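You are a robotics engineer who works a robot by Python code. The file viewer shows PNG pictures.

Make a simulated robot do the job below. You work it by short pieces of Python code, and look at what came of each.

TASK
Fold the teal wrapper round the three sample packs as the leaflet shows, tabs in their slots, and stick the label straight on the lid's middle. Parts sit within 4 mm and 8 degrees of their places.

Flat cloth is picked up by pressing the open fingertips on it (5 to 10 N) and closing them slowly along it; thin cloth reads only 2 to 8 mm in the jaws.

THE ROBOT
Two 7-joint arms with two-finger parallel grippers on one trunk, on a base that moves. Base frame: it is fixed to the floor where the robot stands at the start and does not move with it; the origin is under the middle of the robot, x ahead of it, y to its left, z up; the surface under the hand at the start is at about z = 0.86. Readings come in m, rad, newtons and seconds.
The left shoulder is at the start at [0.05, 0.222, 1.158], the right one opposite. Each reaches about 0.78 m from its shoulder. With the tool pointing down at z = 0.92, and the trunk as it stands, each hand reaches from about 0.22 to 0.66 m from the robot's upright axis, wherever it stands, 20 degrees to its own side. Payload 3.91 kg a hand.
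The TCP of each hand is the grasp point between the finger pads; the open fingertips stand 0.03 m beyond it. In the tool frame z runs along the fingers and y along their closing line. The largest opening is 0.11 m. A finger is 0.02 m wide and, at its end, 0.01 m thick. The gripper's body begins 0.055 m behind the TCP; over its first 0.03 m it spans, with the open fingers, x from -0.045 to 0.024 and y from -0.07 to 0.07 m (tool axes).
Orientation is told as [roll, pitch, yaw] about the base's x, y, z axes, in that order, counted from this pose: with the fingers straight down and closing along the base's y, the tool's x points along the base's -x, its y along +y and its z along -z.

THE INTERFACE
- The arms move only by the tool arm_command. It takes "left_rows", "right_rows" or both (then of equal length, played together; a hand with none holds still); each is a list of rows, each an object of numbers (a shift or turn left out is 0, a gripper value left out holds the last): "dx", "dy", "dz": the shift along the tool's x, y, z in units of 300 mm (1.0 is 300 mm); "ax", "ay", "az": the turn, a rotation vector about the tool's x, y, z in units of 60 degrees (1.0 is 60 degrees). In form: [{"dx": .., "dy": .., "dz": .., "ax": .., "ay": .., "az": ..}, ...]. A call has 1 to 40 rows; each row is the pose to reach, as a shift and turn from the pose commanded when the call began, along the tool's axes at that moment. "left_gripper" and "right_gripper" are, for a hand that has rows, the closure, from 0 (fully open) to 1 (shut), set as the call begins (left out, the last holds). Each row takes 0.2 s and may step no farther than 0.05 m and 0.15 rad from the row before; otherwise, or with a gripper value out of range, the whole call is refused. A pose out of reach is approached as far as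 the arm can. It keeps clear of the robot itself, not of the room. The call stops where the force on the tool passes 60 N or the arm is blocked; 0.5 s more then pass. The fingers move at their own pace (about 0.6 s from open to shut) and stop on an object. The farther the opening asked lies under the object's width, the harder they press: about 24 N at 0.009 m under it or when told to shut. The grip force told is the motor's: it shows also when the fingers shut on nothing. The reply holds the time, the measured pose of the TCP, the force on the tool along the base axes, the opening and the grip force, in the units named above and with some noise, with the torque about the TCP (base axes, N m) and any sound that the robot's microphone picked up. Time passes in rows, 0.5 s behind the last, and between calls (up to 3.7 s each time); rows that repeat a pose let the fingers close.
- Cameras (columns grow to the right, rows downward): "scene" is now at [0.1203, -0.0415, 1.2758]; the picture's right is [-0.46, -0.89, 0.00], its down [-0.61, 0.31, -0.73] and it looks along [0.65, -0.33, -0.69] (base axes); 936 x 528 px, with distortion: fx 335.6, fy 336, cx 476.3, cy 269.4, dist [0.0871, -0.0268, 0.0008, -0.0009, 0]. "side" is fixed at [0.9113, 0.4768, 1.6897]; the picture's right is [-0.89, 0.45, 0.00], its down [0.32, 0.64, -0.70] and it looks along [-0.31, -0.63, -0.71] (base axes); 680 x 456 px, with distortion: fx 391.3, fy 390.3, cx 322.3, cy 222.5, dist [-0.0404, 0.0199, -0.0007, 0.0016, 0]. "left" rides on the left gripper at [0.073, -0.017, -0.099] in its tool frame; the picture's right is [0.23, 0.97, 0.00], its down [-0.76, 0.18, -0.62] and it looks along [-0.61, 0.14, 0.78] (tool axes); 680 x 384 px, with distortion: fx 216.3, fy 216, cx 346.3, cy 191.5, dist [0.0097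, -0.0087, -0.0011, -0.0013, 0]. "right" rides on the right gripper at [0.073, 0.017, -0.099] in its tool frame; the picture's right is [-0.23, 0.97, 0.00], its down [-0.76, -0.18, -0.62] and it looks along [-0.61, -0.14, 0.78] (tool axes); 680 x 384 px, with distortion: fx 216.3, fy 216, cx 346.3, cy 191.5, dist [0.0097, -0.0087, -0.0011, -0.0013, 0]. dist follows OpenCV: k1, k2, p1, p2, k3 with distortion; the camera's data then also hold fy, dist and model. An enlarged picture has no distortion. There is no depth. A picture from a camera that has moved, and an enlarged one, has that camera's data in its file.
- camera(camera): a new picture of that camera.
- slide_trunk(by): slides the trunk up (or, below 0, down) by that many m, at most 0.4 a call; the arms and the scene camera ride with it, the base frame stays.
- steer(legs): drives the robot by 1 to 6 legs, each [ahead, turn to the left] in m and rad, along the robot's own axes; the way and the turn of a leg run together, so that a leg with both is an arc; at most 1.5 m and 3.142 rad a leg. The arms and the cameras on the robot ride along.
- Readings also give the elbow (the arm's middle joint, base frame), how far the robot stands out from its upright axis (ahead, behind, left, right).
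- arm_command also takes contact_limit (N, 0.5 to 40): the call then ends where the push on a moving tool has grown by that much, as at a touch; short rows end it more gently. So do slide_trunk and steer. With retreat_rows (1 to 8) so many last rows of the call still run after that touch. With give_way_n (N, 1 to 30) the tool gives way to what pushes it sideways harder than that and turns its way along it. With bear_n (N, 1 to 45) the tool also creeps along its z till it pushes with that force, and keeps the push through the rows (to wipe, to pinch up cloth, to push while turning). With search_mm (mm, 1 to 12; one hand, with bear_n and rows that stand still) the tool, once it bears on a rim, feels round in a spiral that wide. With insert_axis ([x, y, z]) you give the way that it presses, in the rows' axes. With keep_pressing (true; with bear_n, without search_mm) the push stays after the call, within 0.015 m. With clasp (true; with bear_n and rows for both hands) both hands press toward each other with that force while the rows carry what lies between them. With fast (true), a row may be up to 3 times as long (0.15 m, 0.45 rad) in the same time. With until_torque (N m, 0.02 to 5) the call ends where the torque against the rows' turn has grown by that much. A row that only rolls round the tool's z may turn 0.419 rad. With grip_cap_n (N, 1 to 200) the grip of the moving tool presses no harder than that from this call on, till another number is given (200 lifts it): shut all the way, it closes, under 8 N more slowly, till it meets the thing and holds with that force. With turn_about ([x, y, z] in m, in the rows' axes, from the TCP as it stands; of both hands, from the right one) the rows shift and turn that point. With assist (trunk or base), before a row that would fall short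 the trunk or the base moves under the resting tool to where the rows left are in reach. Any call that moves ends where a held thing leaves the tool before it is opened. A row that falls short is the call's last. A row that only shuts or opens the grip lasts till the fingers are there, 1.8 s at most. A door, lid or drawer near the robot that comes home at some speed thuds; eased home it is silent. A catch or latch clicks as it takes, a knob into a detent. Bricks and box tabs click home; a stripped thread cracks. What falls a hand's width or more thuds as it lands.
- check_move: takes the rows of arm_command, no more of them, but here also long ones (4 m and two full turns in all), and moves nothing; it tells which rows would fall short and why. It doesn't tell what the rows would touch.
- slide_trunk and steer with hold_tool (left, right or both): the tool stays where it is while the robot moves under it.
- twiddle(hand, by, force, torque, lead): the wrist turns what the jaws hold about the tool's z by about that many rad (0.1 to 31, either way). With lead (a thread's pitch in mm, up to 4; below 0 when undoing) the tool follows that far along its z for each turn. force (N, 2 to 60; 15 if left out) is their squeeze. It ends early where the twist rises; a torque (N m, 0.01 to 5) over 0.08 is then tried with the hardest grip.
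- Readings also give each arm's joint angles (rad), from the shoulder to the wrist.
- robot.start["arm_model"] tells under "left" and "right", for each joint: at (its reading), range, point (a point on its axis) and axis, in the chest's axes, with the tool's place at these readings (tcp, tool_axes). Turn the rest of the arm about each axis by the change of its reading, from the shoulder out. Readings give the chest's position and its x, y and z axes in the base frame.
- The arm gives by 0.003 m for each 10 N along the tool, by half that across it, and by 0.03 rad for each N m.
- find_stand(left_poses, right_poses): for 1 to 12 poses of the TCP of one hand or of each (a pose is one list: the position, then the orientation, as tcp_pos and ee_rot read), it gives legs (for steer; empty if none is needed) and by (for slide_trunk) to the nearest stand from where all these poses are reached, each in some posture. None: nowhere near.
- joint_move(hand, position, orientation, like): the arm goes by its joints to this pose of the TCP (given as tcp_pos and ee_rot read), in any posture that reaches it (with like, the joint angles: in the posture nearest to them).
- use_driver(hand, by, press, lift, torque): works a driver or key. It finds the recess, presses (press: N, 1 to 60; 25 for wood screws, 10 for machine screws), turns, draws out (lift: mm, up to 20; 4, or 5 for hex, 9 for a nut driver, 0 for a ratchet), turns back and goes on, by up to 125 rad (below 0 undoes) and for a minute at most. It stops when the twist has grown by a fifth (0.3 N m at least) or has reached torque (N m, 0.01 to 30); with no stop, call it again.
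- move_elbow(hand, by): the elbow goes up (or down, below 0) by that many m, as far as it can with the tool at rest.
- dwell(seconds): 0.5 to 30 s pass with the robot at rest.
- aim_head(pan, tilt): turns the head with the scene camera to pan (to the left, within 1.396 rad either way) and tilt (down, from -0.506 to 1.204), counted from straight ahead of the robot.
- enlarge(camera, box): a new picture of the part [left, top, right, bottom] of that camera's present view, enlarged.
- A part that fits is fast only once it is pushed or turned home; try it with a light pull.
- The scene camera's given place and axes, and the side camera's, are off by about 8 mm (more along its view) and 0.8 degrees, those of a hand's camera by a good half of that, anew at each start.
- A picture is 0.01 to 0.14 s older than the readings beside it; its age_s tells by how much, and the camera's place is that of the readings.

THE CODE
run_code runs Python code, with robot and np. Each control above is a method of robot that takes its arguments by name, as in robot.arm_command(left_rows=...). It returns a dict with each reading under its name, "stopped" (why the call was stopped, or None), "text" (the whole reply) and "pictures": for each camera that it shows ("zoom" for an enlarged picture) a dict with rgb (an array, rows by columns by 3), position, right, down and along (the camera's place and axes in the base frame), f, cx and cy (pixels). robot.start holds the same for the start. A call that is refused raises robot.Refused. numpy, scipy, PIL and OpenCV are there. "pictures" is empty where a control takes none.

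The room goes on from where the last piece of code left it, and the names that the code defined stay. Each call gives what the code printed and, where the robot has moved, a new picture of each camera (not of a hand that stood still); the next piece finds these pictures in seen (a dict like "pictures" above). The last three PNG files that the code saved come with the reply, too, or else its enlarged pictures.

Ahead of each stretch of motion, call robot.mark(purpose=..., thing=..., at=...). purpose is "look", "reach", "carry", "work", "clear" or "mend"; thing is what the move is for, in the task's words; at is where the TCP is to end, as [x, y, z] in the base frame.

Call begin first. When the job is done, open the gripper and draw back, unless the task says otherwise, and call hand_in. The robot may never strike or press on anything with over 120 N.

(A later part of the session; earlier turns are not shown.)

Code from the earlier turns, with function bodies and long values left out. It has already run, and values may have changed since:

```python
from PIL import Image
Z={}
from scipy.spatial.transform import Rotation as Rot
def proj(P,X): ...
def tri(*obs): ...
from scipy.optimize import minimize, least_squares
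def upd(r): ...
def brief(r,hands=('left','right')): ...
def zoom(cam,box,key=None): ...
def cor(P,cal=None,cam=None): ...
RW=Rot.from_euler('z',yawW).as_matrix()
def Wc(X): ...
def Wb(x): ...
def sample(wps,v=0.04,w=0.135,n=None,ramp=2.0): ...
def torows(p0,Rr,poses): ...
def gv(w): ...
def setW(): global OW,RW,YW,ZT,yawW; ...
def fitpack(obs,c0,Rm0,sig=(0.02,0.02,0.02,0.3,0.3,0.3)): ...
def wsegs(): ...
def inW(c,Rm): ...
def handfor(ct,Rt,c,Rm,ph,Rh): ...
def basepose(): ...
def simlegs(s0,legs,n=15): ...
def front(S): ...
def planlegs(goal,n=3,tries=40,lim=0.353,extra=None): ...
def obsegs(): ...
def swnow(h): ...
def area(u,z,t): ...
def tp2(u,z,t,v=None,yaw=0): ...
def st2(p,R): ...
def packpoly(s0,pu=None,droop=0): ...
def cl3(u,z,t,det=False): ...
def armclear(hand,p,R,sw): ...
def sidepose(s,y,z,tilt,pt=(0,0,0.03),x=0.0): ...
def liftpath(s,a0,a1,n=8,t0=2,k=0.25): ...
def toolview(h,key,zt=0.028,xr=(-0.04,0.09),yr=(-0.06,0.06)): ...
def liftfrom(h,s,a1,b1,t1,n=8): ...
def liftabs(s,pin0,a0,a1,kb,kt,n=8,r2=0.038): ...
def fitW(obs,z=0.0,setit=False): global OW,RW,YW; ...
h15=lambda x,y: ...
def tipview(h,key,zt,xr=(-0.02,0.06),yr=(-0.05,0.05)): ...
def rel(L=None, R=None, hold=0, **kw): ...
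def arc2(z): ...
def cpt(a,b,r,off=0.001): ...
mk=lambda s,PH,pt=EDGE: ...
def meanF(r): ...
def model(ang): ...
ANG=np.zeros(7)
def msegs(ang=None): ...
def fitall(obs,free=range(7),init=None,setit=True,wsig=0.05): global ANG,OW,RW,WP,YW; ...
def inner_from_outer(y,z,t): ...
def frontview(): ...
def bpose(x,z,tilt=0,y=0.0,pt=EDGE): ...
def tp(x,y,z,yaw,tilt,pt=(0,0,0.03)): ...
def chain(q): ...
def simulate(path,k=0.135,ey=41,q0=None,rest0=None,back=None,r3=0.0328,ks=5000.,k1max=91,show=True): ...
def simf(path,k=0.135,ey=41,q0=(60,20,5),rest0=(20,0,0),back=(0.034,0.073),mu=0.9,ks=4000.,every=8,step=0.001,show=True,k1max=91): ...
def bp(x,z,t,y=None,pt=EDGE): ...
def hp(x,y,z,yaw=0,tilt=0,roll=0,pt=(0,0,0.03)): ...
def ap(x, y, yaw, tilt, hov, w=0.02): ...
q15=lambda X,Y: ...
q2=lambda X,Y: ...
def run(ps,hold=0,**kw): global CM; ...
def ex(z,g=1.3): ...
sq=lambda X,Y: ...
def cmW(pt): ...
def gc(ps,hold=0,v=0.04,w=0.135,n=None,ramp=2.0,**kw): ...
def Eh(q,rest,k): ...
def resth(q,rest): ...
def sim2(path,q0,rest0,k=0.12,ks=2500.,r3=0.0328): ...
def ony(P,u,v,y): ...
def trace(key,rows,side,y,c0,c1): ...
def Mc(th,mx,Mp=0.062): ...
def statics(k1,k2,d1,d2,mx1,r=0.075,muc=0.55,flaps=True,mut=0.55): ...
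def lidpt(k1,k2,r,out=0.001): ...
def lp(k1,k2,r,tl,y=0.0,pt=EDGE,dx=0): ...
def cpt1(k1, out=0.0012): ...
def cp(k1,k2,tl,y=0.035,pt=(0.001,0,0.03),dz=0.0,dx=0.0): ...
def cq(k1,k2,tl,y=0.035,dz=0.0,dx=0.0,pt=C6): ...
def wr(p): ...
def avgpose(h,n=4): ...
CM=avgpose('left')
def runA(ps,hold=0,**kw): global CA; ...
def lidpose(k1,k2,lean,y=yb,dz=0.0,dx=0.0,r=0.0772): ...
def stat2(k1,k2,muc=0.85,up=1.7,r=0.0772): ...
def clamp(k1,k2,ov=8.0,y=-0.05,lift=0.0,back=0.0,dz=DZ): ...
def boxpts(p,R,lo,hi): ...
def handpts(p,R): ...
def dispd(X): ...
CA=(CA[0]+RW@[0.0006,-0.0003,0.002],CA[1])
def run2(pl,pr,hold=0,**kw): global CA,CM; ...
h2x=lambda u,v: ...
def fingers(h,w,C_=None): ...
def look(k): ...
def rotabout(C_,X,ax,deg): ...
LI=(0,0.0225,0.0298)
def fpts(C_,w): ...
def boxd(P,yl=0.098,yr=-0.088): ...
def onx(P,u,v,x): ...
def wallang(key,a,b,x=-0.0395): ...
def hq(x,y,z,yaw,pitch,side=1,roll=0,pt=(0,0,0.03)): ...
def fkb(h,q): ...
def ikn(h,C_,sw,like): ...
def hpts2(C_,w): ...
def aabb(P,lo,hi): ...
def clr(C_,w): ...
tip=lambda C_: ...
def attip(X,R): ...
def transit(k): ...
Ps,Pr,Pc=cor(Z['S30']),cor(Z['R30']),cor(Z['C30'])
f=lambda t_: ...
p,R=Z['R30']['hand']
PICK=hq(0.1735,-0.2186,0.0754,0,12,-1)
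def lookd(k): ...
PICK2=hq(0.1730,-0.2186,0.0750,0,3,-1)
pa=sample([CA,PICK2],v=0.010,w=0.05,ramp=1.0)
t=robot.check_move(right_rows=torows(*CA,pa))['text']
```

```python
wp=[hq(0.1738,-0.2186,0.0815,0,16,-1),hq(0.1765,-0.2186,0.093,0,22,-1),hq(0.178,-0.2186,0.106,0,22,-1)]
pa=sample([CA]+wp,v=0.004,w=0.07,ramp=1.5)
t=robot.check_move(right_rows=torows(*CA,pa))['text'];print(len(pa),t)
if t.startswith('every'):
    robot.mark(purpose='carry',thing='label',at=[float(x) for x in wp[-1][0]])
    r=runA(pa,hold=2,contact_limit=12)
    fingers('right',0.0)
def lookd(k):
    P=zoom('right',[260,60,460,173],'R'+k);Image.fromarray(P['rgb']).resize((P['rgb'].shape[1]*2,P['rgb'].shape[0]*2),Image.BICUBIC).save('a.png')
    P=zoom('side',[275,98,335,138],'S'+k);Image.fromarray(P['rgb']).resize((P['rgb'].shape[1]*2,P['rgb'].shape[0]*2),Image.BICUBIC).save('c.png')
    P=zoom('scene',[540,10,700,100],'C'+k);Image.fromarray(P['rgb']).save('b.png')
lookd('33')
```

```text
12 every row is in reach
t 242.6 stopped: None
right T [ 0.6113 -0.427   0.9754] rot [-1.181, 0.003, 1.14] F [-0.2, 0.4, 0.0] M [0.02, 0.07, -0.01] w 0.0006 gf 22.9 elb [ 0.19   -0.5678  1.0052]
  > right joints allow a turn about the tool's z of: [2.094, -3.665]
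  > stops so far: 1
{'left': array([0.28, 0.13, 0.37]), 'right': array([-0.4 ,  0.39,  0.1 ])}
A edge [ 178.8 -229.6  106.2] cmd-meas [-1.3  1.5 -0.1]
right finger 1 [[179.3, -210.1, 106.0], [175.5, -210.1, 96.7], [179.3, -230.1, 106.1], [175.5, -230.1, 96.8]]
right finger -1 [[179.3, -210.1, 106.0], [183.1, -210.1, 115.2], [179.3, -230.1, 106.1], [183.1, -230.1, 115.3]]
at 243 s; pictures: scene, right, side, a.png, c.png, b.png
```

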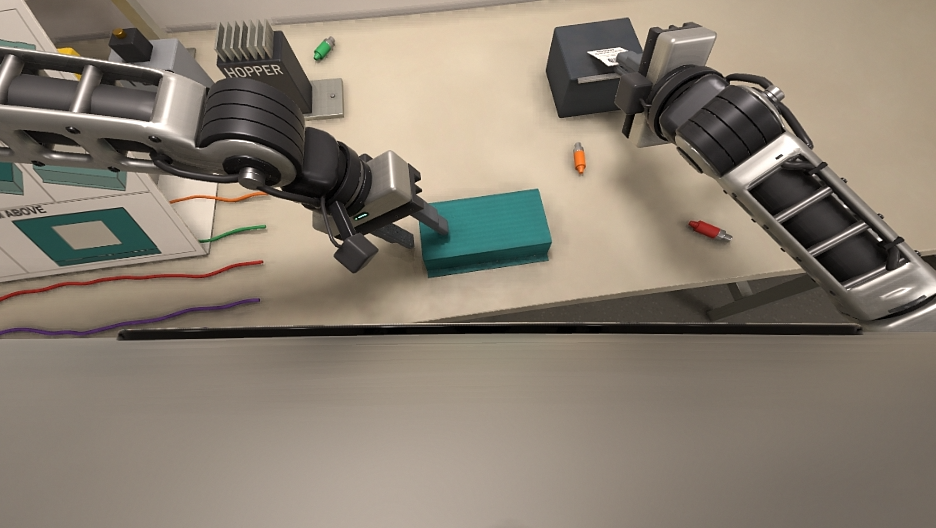

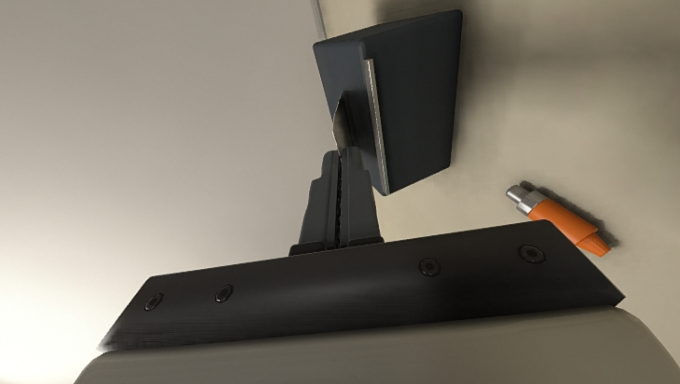

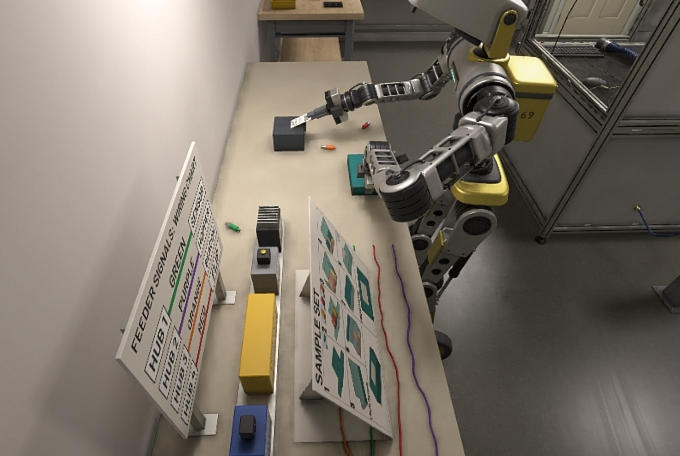

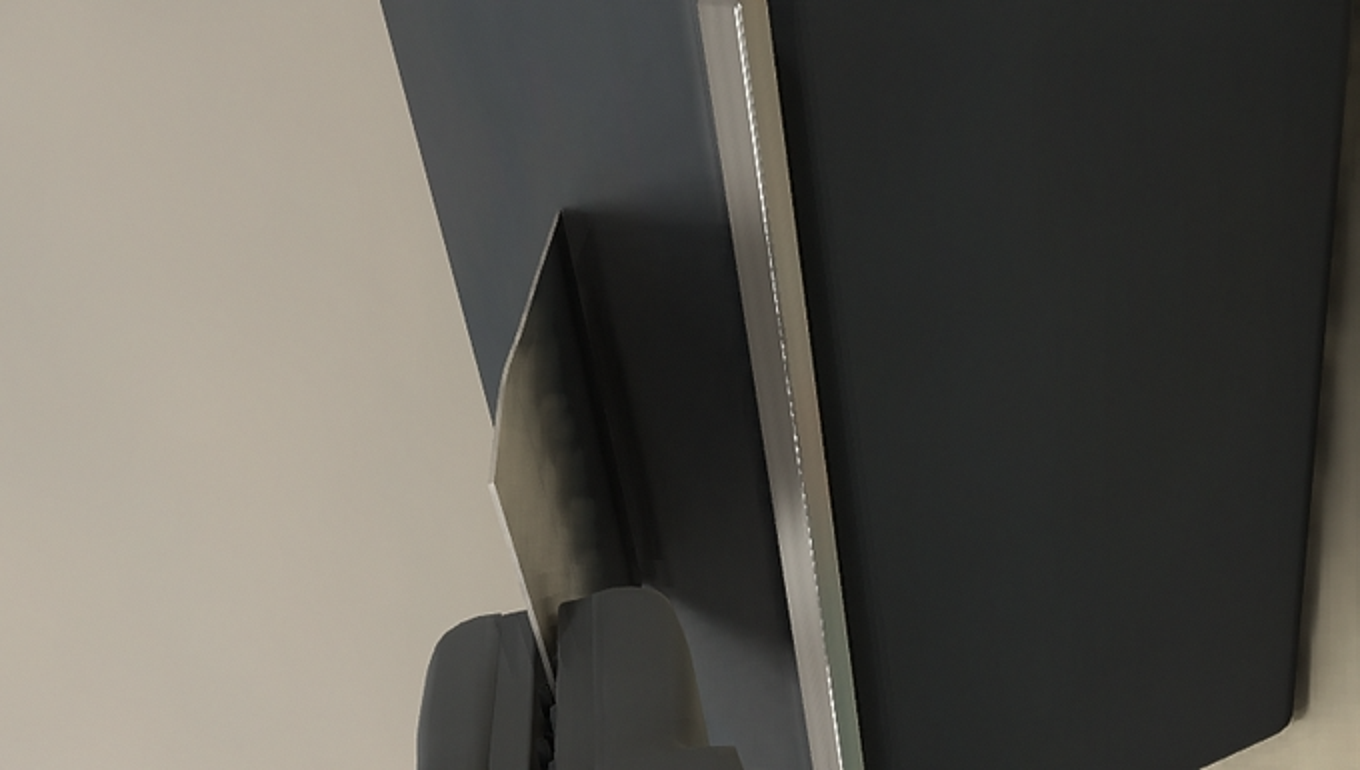

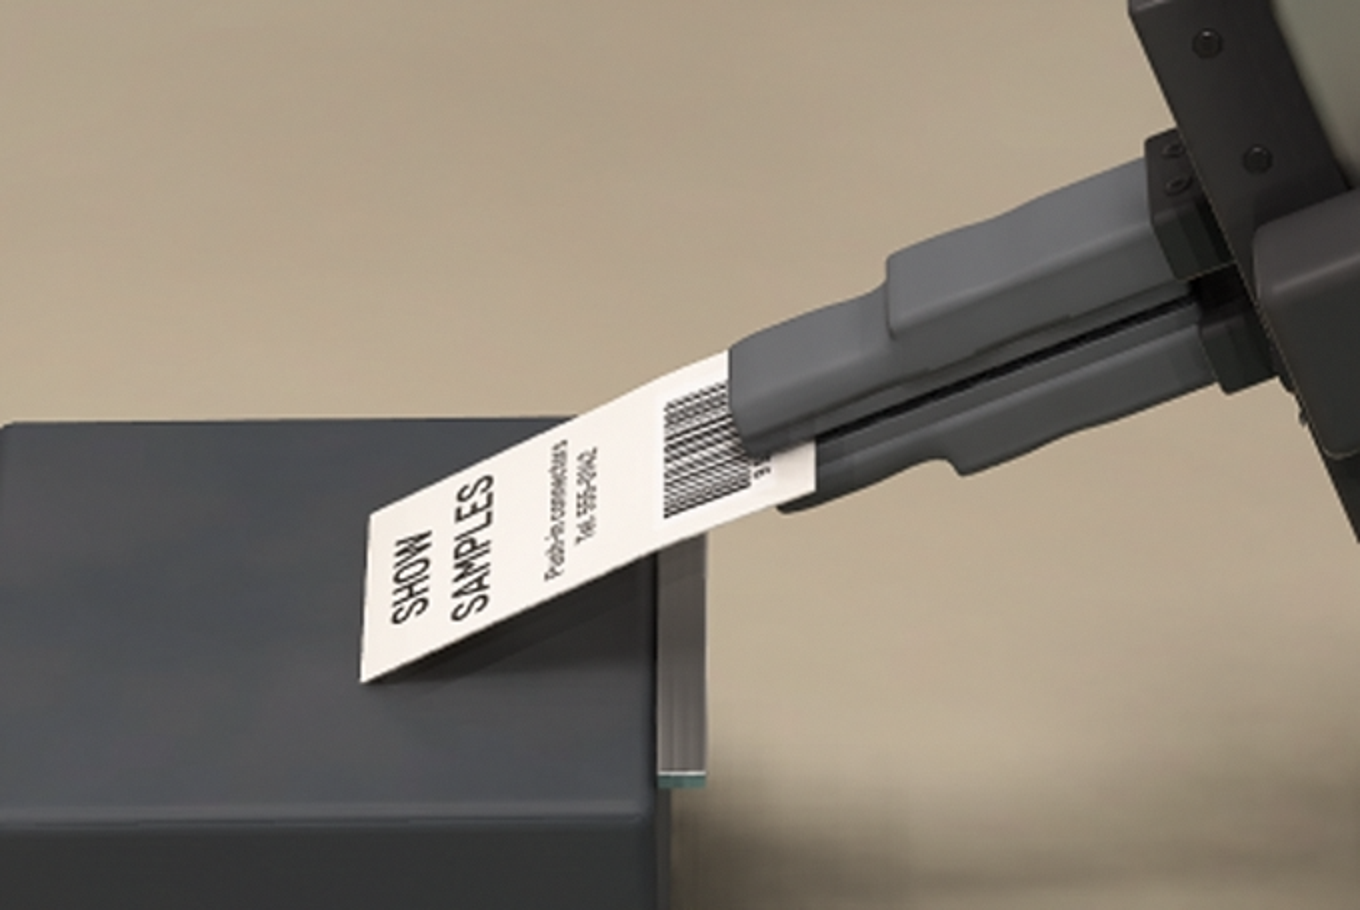

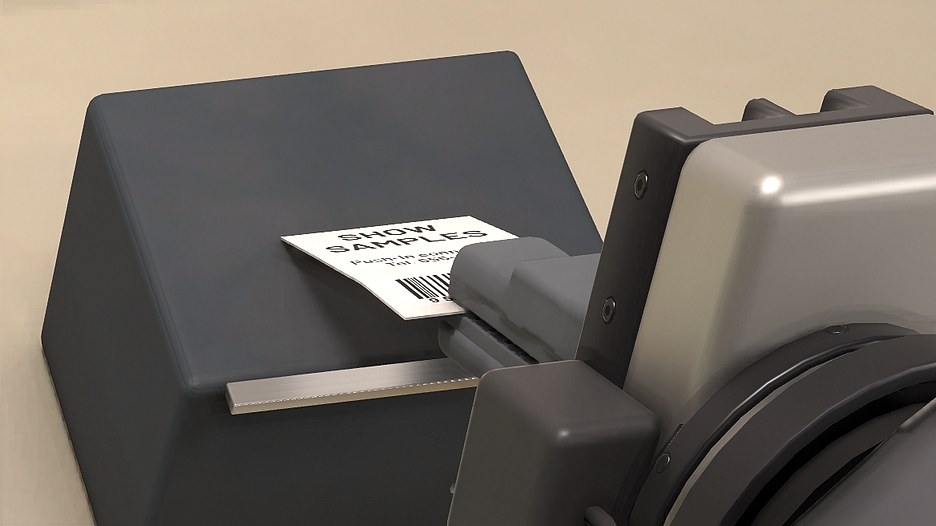

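```python
L1=hq(0.170,-0.214,0.132,3,16,-1)
pa=sample([CA,hq(0.1775,-0.2186,0.118,0,20,-1),L1],v=0.008,w=0.07,ramp=1.5)
t=robot.check_move(right_rows=torows(*CA,pa))['text'];print(len(pa),t)
if t.startswith('every'):
    r=runA(pa,contact_limit=8)
    fingers('right',0.0)
P=zoom('right',[260,60,460,173],'R34');Image.fromarray(P['rgb']).resize((P['rgb'].shape[1]*2,P['rgb'].shape[0]*2),Image.BICUBIC).save('a.png')
P=zoom('side',[275,93,335,133],'S34');Image.fromarray(P['rgb']).resize((P['rgb'].shape[1]*2,P['rgb'].shape[0]*2),Image.BICUBIC).save('c.png')
P=zoom('scene',[540,0,700,90],'C34');Image.fromarray(P['rgb']).save('b.png')
```

```text
5 every row is in reach
t 244.3 stopped: None
right T [ 0.604  -0.4238  1.0005] rot [-1.295, -0.002, 1.189] F [-1.0, -0.1, 0.2] M [0.01, 0.03, 0.0] w 0.0006 gf 22.4 elb [ 0.1759 -0.5751  1.0065]
  > right joints allow a turn about the tool's z of: [2.269, -3.665]
  > stops so far: 1
{}
A edge [ 170.6 -223.9  131.7] cmd-meas [-0.6  0.4  0.4]
right finger 1 [[170.1, -204.4, 131.6], [167.4, -204.6, 122.0], [171.2, -224.4, 131.6], [168.4, -224.5, 122.0]]
right finger -1 [[170.1, -204.4, 131.6], [172.9, -204.3, 141.2], [171.2, -224.4, 131.6], [173.9, -224.3, 141.2]]
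at 244 s; pictures: scene, right, side, a.png, c.png, b.png
```

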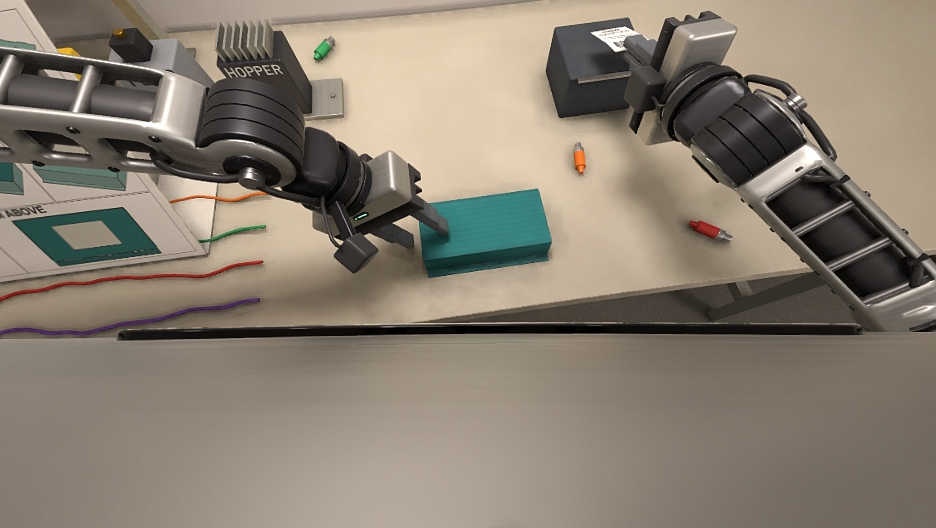

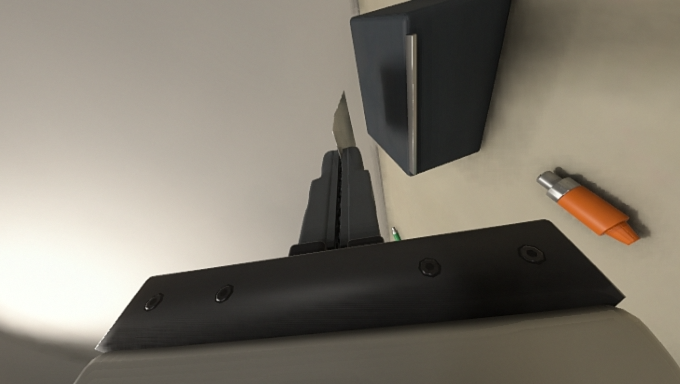

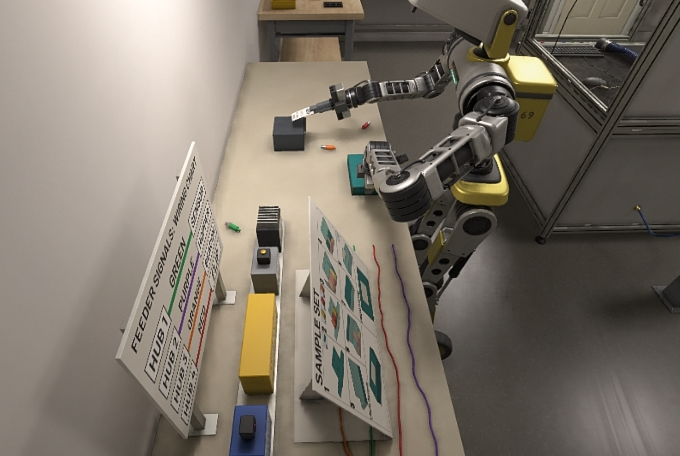

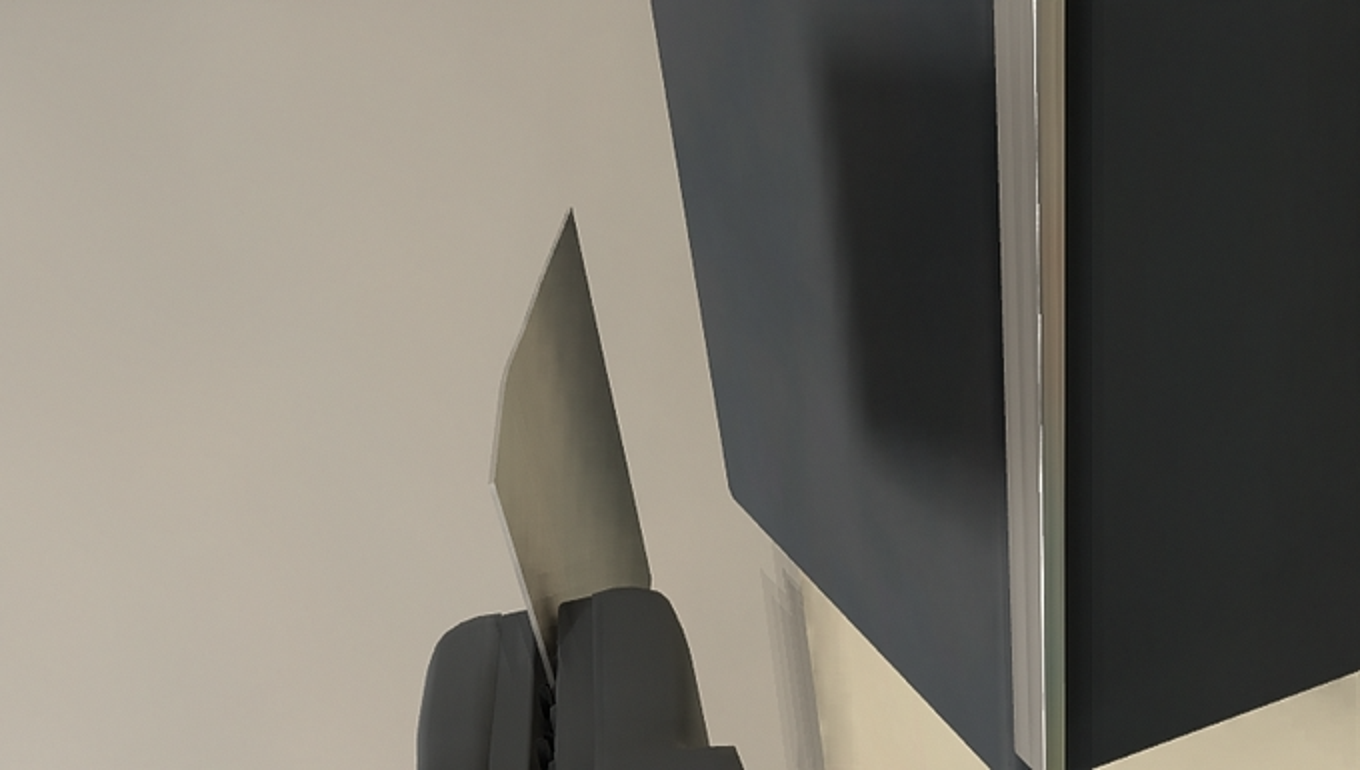

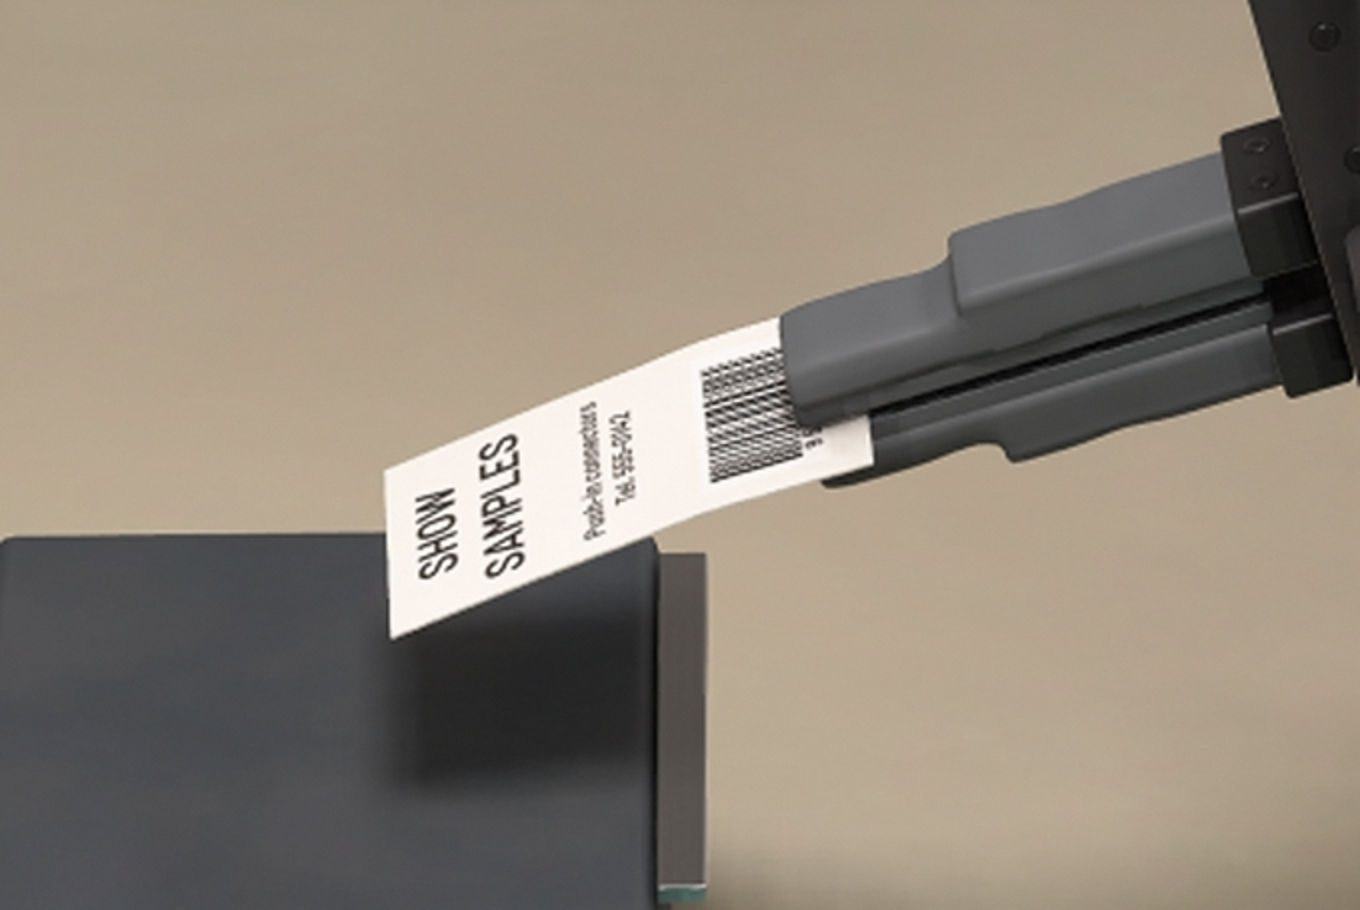

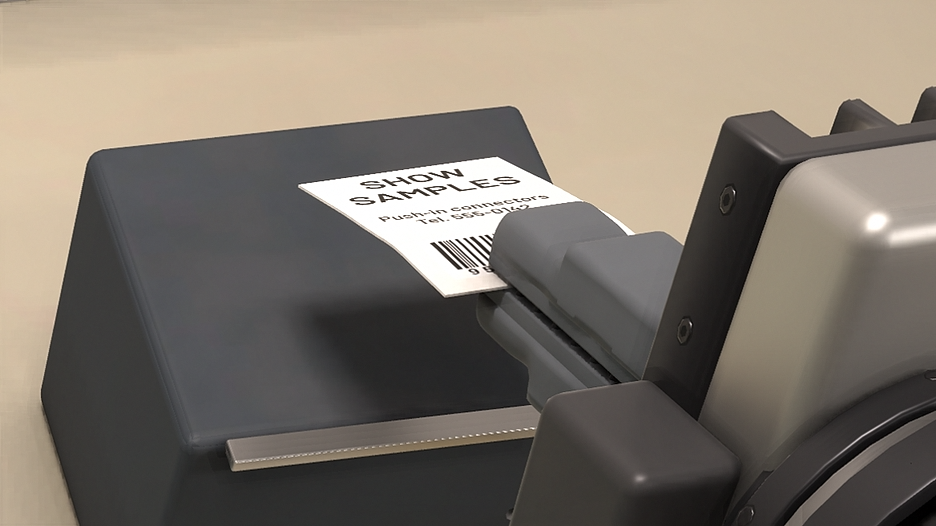

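```python
Ps,Pr,Pc=cor(Z['S34']),cor(Z['R34']),cor(Z['C34']);p,R=Z['R34']['hand']
def ft(n,t_):print(n,(Wc(t_[0])*1e3).round(1),'tool',(R.T@(t_[0]-p)*1e3).round(1),t_[1]);return R.T@(t_[0]-p)
TL=ft('lTL',tri((Ps,*h2x(391,638)),(Pr,*h2x(652,582)),(Pc,299,185)))
TR=ft('lTR',tri((Ps,*h2x(385,470)),(Pr,*h2x(571,208)),(Pc,498,157)))
BL=ft('lBL',tri((Ps,*h2x(874,464)),(Pc,445,295)))
print(np.linalg.norm(TL-TR),np.linalg.norm(TL-BL))
P=zoom('scene',[400,180,580,281],'C35');Image.fromarray(P['rgb']).save('b.png')
P=zoom('left',[160,10,460,230],'L35');Image.fromarray(P['rgb']).resize((P['rgb'].shape[1]*2,P['rgb'].shape[0]*2),Image.BICUBIC).save('a.png')
P=zoom('left',[350,75,430,125],'L35z');Image.fromarray(np.clip(P['rgb']*1.5,0,255).astype(np.uint8)).resize((P['rgb'].shape[1]*2,P['rgb'].shape[0]*2),Image.BICUBIC).save('c.png')
```

```text
lTL [ 233.3 -187.9  107.4] tool [-23.2   5.6  98.2] [0.0004, 0.0004, 0.0005]
lTR [ 235.4 -237.7  107.4] tool [26.6  5.7 97.7] [0.0005, 0.0004, 0.0006]
lBL [ 158.6 -191.6  133.8] tool [-23.4   0.9  19. ] [0.0, 0.0]
0.04984350520419841 0.07932732615856586
at 244 s; pictures: b.png, a.png, c.png
```

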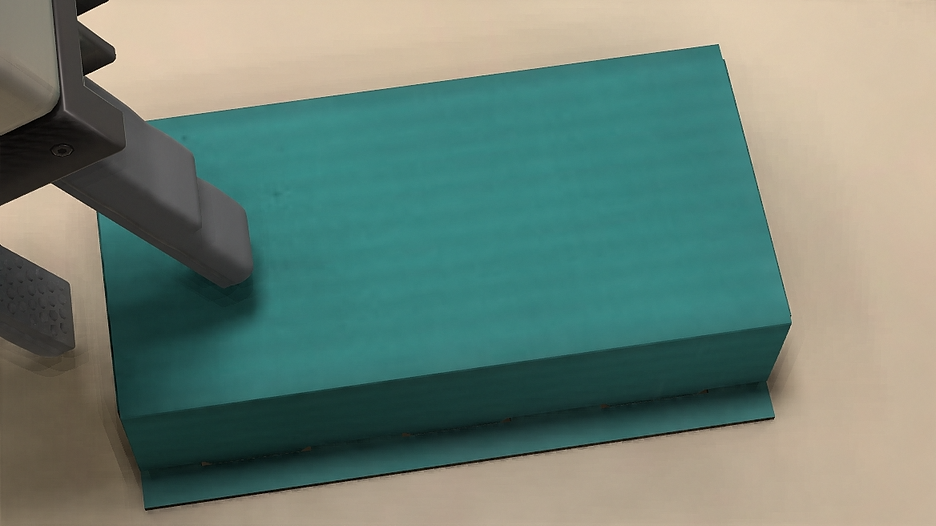

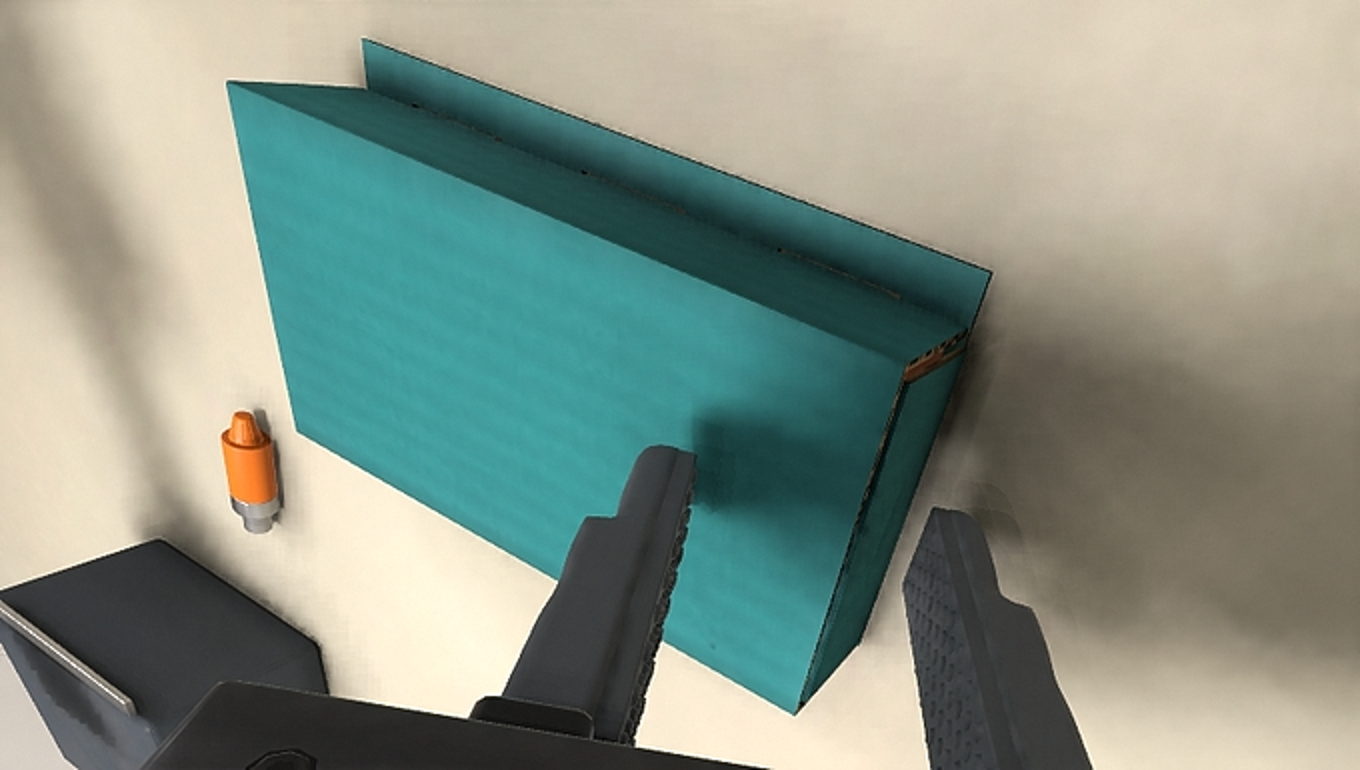

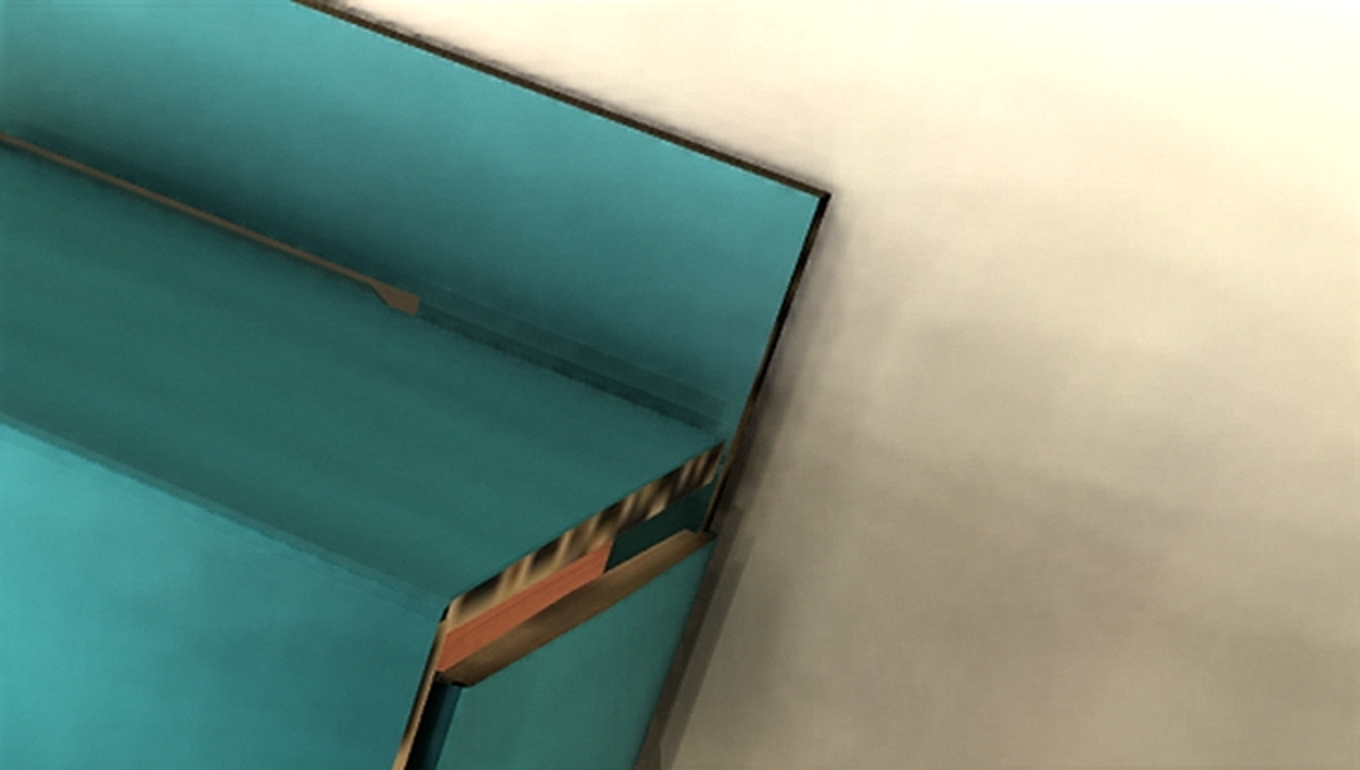

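```python
obs={'L35':{'frontR':h2x(362,41),'frontL':h2x(990,274),'k2Ro':h2x(228,82),'k2Lo':h2x(906,364),'k1Ro':h2x(297,431),'k1Lo':h2x(795,714)},
'C35':{'frontL':(146,508),'frontR':(774,417),'k2Lo':(121,418),'k2Ro':(791,322),'k1Ro':(718,44)}}
fitall({'L35':obs['L35']},free=[4,5],setit=False);fitall({'C35':obs['C35']},free=[4,5],setit=False)
fitall(obs,free=[4,5]);ch=chain(np.radians(ANG[4:]));print(ch*1e3);XC=(ch[1,0]+ch[2,0])/2;print(XC)
FE=(0.0017,0.0057,0.098)
HOV=hq(XC,0.040,0.0455,90,18,-1,0,FE)
wa=[hq(0.15,-0.172,0.137,20,16,-1),hq(0.10,-0.10,0.128,50,17,-1),hq(0.035,-0.042,0.10,79,18,-1),HOV]
pa=sample([CA]+wa,v=0.03,w=0.11)
wb=[hp(-0.008,0.104,0.046,0,0,-24,LI),hp(-0.004,0.084,0.074,0,0,-10),hp(0.0,0.075,0.076,0,0,0)]
pl=sample([CM]+wb,v=0.014,w=0.08)
print(len(pa),len(pl),np.array([clr(C_,0.002) for C_ in pa]).min(0),[round(float(boxd(fpts(q,0.045),yl=0.089))*1e3,1) for q in pl])
print('far edge',[(Wc(p+R@np.array(FE))*1e3).round().tolist() for p,R in pa]);print(tip(HOV))
robot.mark(purpose='carry',thing='label',at=[float(x) for x in HOV[0]])
r=run2(pl,pa)
print(r['right_joint angles'])
def lookl(k,lb=[150,40,420,230]):
    P=zoom('left',lb,'L'+k);Image.fromarray(P['rgb']).resize((P['rgb'].shape[1]*2,P['rgb'].shape[0]*2),Image.BICUBIC).save('a.png')
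    P=zoom('scene',[400,180,580,281],'C'+k);Image.fromarray(P['rgb']).save('b.png')
    P=zoom('right',[270,40,470,190],'R'+k);Image.fromarray(P['rgb']).resize((P['rgb'].shape[1]*2,P['rgb'].shape[0]*2),Image.BICUBIC).save('c.png')
lookl('36')
```

```text
shift [-44.5 -28.4] yaw 8.48 ang [75.2 86.5 89.6 91.7 89.9 90.4 88.2] res [-0.8, -0.1, -0.1, 0.1, -0.6, -1.0, 1.0, -0.9, -1.3, 2.0, -0.6, 2.5]
shift [-44.9 -26.5] yaw 8.34 ang [75.2 86.5 89.6 91.7 89.4 90.  88.2] res [-2.0, 0.2, 1.2, -0.3, -1.5, 0.6, 1.8, 0.8, 0.6, -2.1]
shift [-44.8 -26.9] yaw 8.4 ang [75.2 86.5 89.6 91.7 89.8 89.6 88.2] res [1.4, 0.1, 3.8, 1.5, -1.7, -0.8, 3.7, 1.9, 0.4, 2.7, 2.0, 4.1, -0.3, 0.4, 2.8, -0.7, 0.3, 1.5, 3.7, 1.0, 2.0, -1.8]
[[ 42.6     -1.    ]
 [ 42.7506  34.3997]
 [-42.7435  35.3994]
 [-44.1286   2.6286]]
3.5443861264063126e-06
16 9 [24 51 45 55 77 39] [9.2, 13.4, 21.5, 28.8, 34.7, 37.8, 39.1, 39.2, 38.8]
far edge [[232.0, -207.0, 109.0], [227.0, -190.0, 111.0], [218.0, -168.0, 112.0], [208.0, -146.0, 113.0], [196.0, -125.0, 112.0], [183.0, -104.0, 110.0], [168.0, -83.0, 107.0], [152.0, -63.0, 104.0], [135.0, -45.0, 101.0], [117.0, -28.0, 97.0], [97.0, -12.0, 91.0], [77.0, 3.0, 84.0], [54.0, 16.0, 76.0], [29.0, 29.0, 64.0], [7.0, 37.0, 50.0], [0.0, 40.0, 45.0]]
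[-0.0017 -0.0229  0.0719]
t 247.8 stopped: None
left T [ 0.4608 -0.1353  0.9649] rot [-0.004, 0.001, -0.431] F [0.5, 0.0, -0.2] M [0.0, -0.02, -0.01] w 0.0453 gf 0.1 elb [0.504  0.1408 1.2324]
right T [ 0.4587 -0.2606  0.9405] rot [-1.257, 0.0, 2.709] F [-0.5, 0.3, -0.3] M [-0.01, -0.02, -0.03] w 0.0006 gf 23.0 elb [ 0.337  -0.6199  1.1915]
  > left joints allow a turn about the tool's z of: [1.571, -4.363]
  > right joints allow a turn about the tool's z of: [4.189, -2.967]
  > stops so far: 1
{}
left tip [-1.8 73.6 74.8] cmd-meas [1.9 1.2 1.2]
right tip [ -1.9 -22.4  70.7] cmd-meas [ 0.2 -0.5  1.2]
[1.431, 0.82, -2.253, 1.841, 0.199, 0.593, -0.84]
at 248 s; pictures: scene, right, left, side, a.png, b.png, c.png
```

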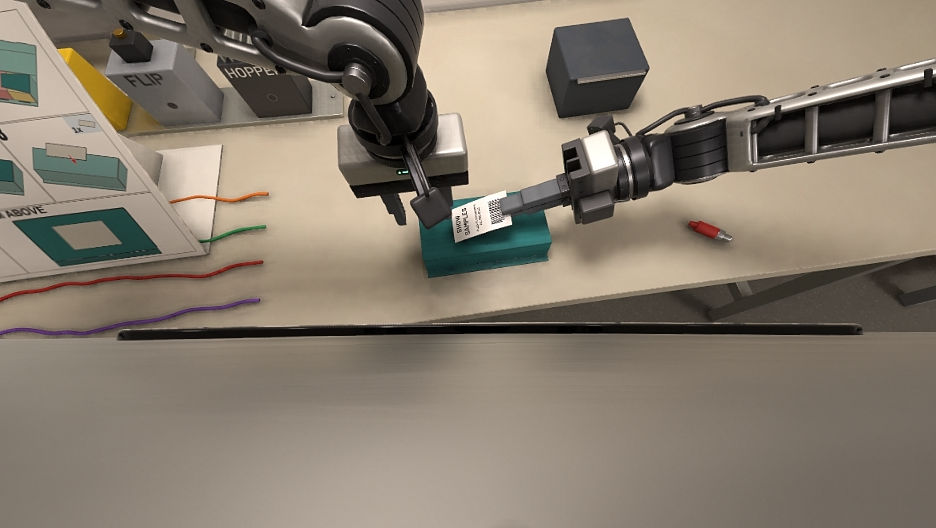

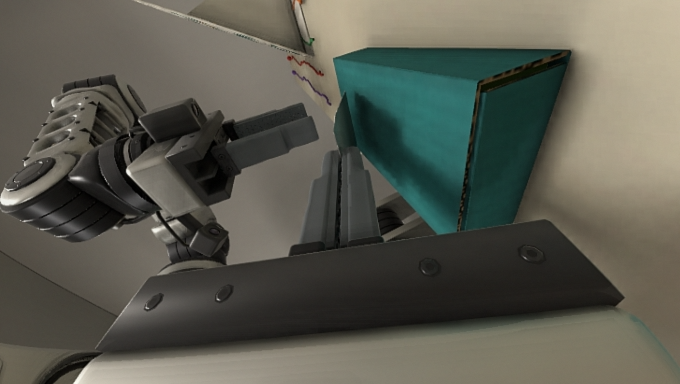

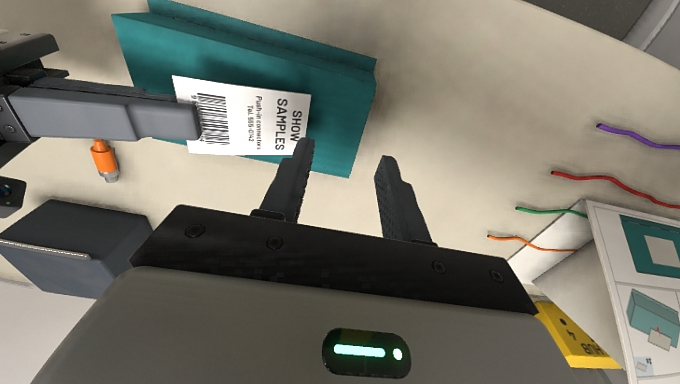

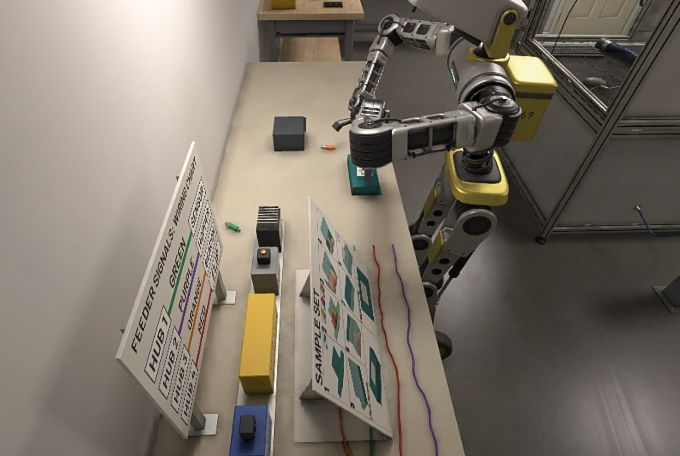

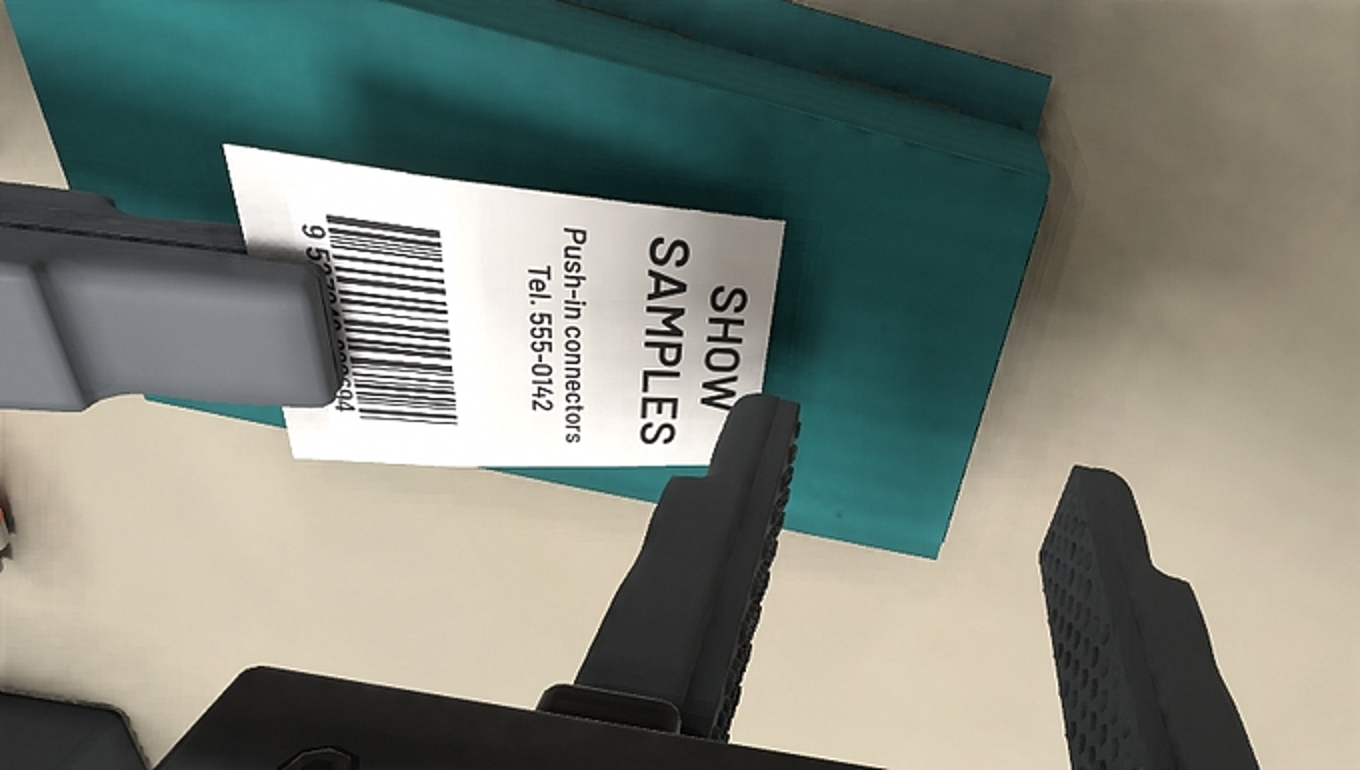

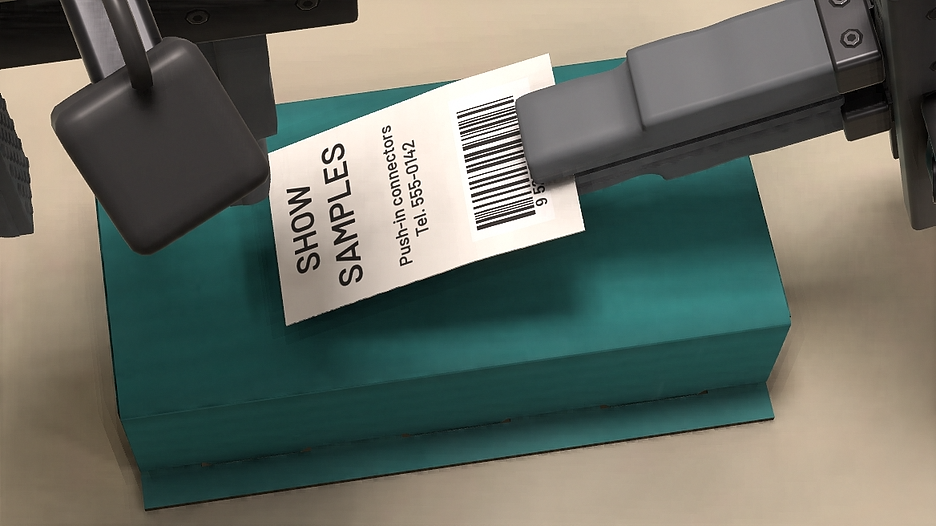

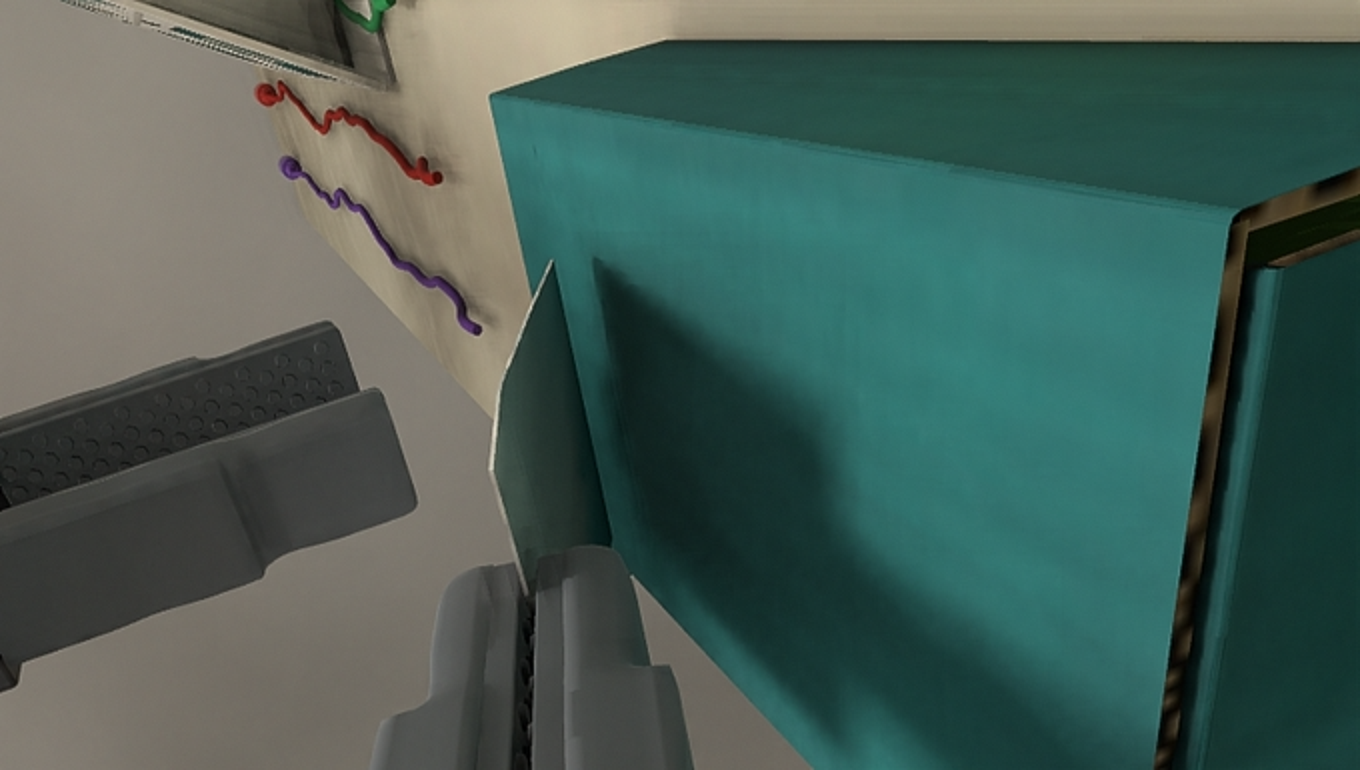

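```python
def refine(key,ob,st=0.003,sr=0.004,pxs=0.8):
    P=cor(Z[key]);M=model(ANG);M['k0Lo']=np.array([.0436,.0866,-.002]);M['k0Ro']=np.array([.0436,-.0866,-.002]);X=np.array([Wb(M[n]) for n in ob]);uv=np.array(list(ob.values()),float)
    def mk(x):
        Q=Rot.from_rotvec(x[3:]).as_matrix();return {**P,'position':P['position']+x[:3],'right':Q@P['right'],'down':Q@P['down'],'along':Q@P['along']}
    s=least_squares(lambda x:np.concatenate([(proj(mk(x),X)-uv).ravel()/pxs,x[:3]/st,x[3:]/sr]),np.zeros(6),x_scale=1e-3)
    print(key,'dt',(RW.T@s.x[:3]*1e3).round(1),'dr',np.degrees(s.x[3:]).round(2),'res',(s.fun[:-6]*pxs).round(1));return mk(s.x)
ANG[0]=89
Pc=refine('C36',{'frontL':(146,508),'frontR':(774,417),'k2Lo':(121,418),'k2Ro':(791,322),'k1Ro':(718,44)})
Pl=refine('L36',{'frontL':h2x(1050,77),'k2Lo':h2x(1048,178),'k1Lo':h2x(937,559),'k1Ro':h2x(146,400)})
Pr=refine('R36',{'k1Lo':h2x(490,96),'k1Ro':h2x(1236,213),'k0Lo':h2x(665,41)})
def fw(n,t_):print(n,(Wc(t_[0])*1e3).round(1),t_[1]);return Wc(t_[0])
a=fw('TL',tri((Pc,286,325),(Pl,*h2x(785,221)),(Pr,*h2x(612,543))))
b=fw('TR',tri((Pc,269,154),(Pr,*h2x(552,261))))
c_=fw('BL',tri((Pc,584,231),(Pl,*h2x(223,145))))
d=fw('BR',tri((Pc,549,54),(Pl,*h2x(294,458)),(Pr,*h2x(492,469))))
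print('far',(a+b)/2*1e3,'near',(c_+d)/2*1e3,'yaw',np.degrees(np.arctan2(*((a+b-c_-d)[:2]))))
print('cmd FE',Wc(CA[0]+CA[1]@np.array(FE))*1e3,'meas FE',Wc(Z['R36']['hand'][0]+Z['R36']['hand'][1]@np.array(FE))*1e3)
```

```text
C36 dt [-2.2 -0.5  1. ] dr [-0.05 -0.16  0.06] res [-0.5 -0.6  0.1 -0.8  0.2  0.5  0.6  1.  -0.4 -0.1]
L36 dt [1.1 1.1 1.5] dr [ 0.01 -0.08  0.01] res [-0.2  0.1  0.8 -0.4 -1.1  0.3  0.3  0.3]
R36 dt [ 0.5 -2.4  0.8] dr [-0.44  0.14 -0.02] res [-2.   0.8 -0.2 -0.   2.6 -0.7]
TL [-26.9  42.   42. ] [0.0001, 0.0002, 0.0004]
TR [23.7 40.1 42.1] [0.0001, 0.0001]
BL [-27.8 -31.9  72.7] [0.0003, 0.0003]
BR [ 22.6 -32.5  73.2] [0.0004, 0.0001, 0.0003]
far [-1.6042 41.09   42.0762] near [ -2.5921 -32.1979  72.9496] yaw 0.7722545549003287
cmd FE [ 0.0035 40.     45.5   ] meas FE [-0.1101 40.4726 44.1823]
at 248 s; pictures: none, as the robot has not moved
```

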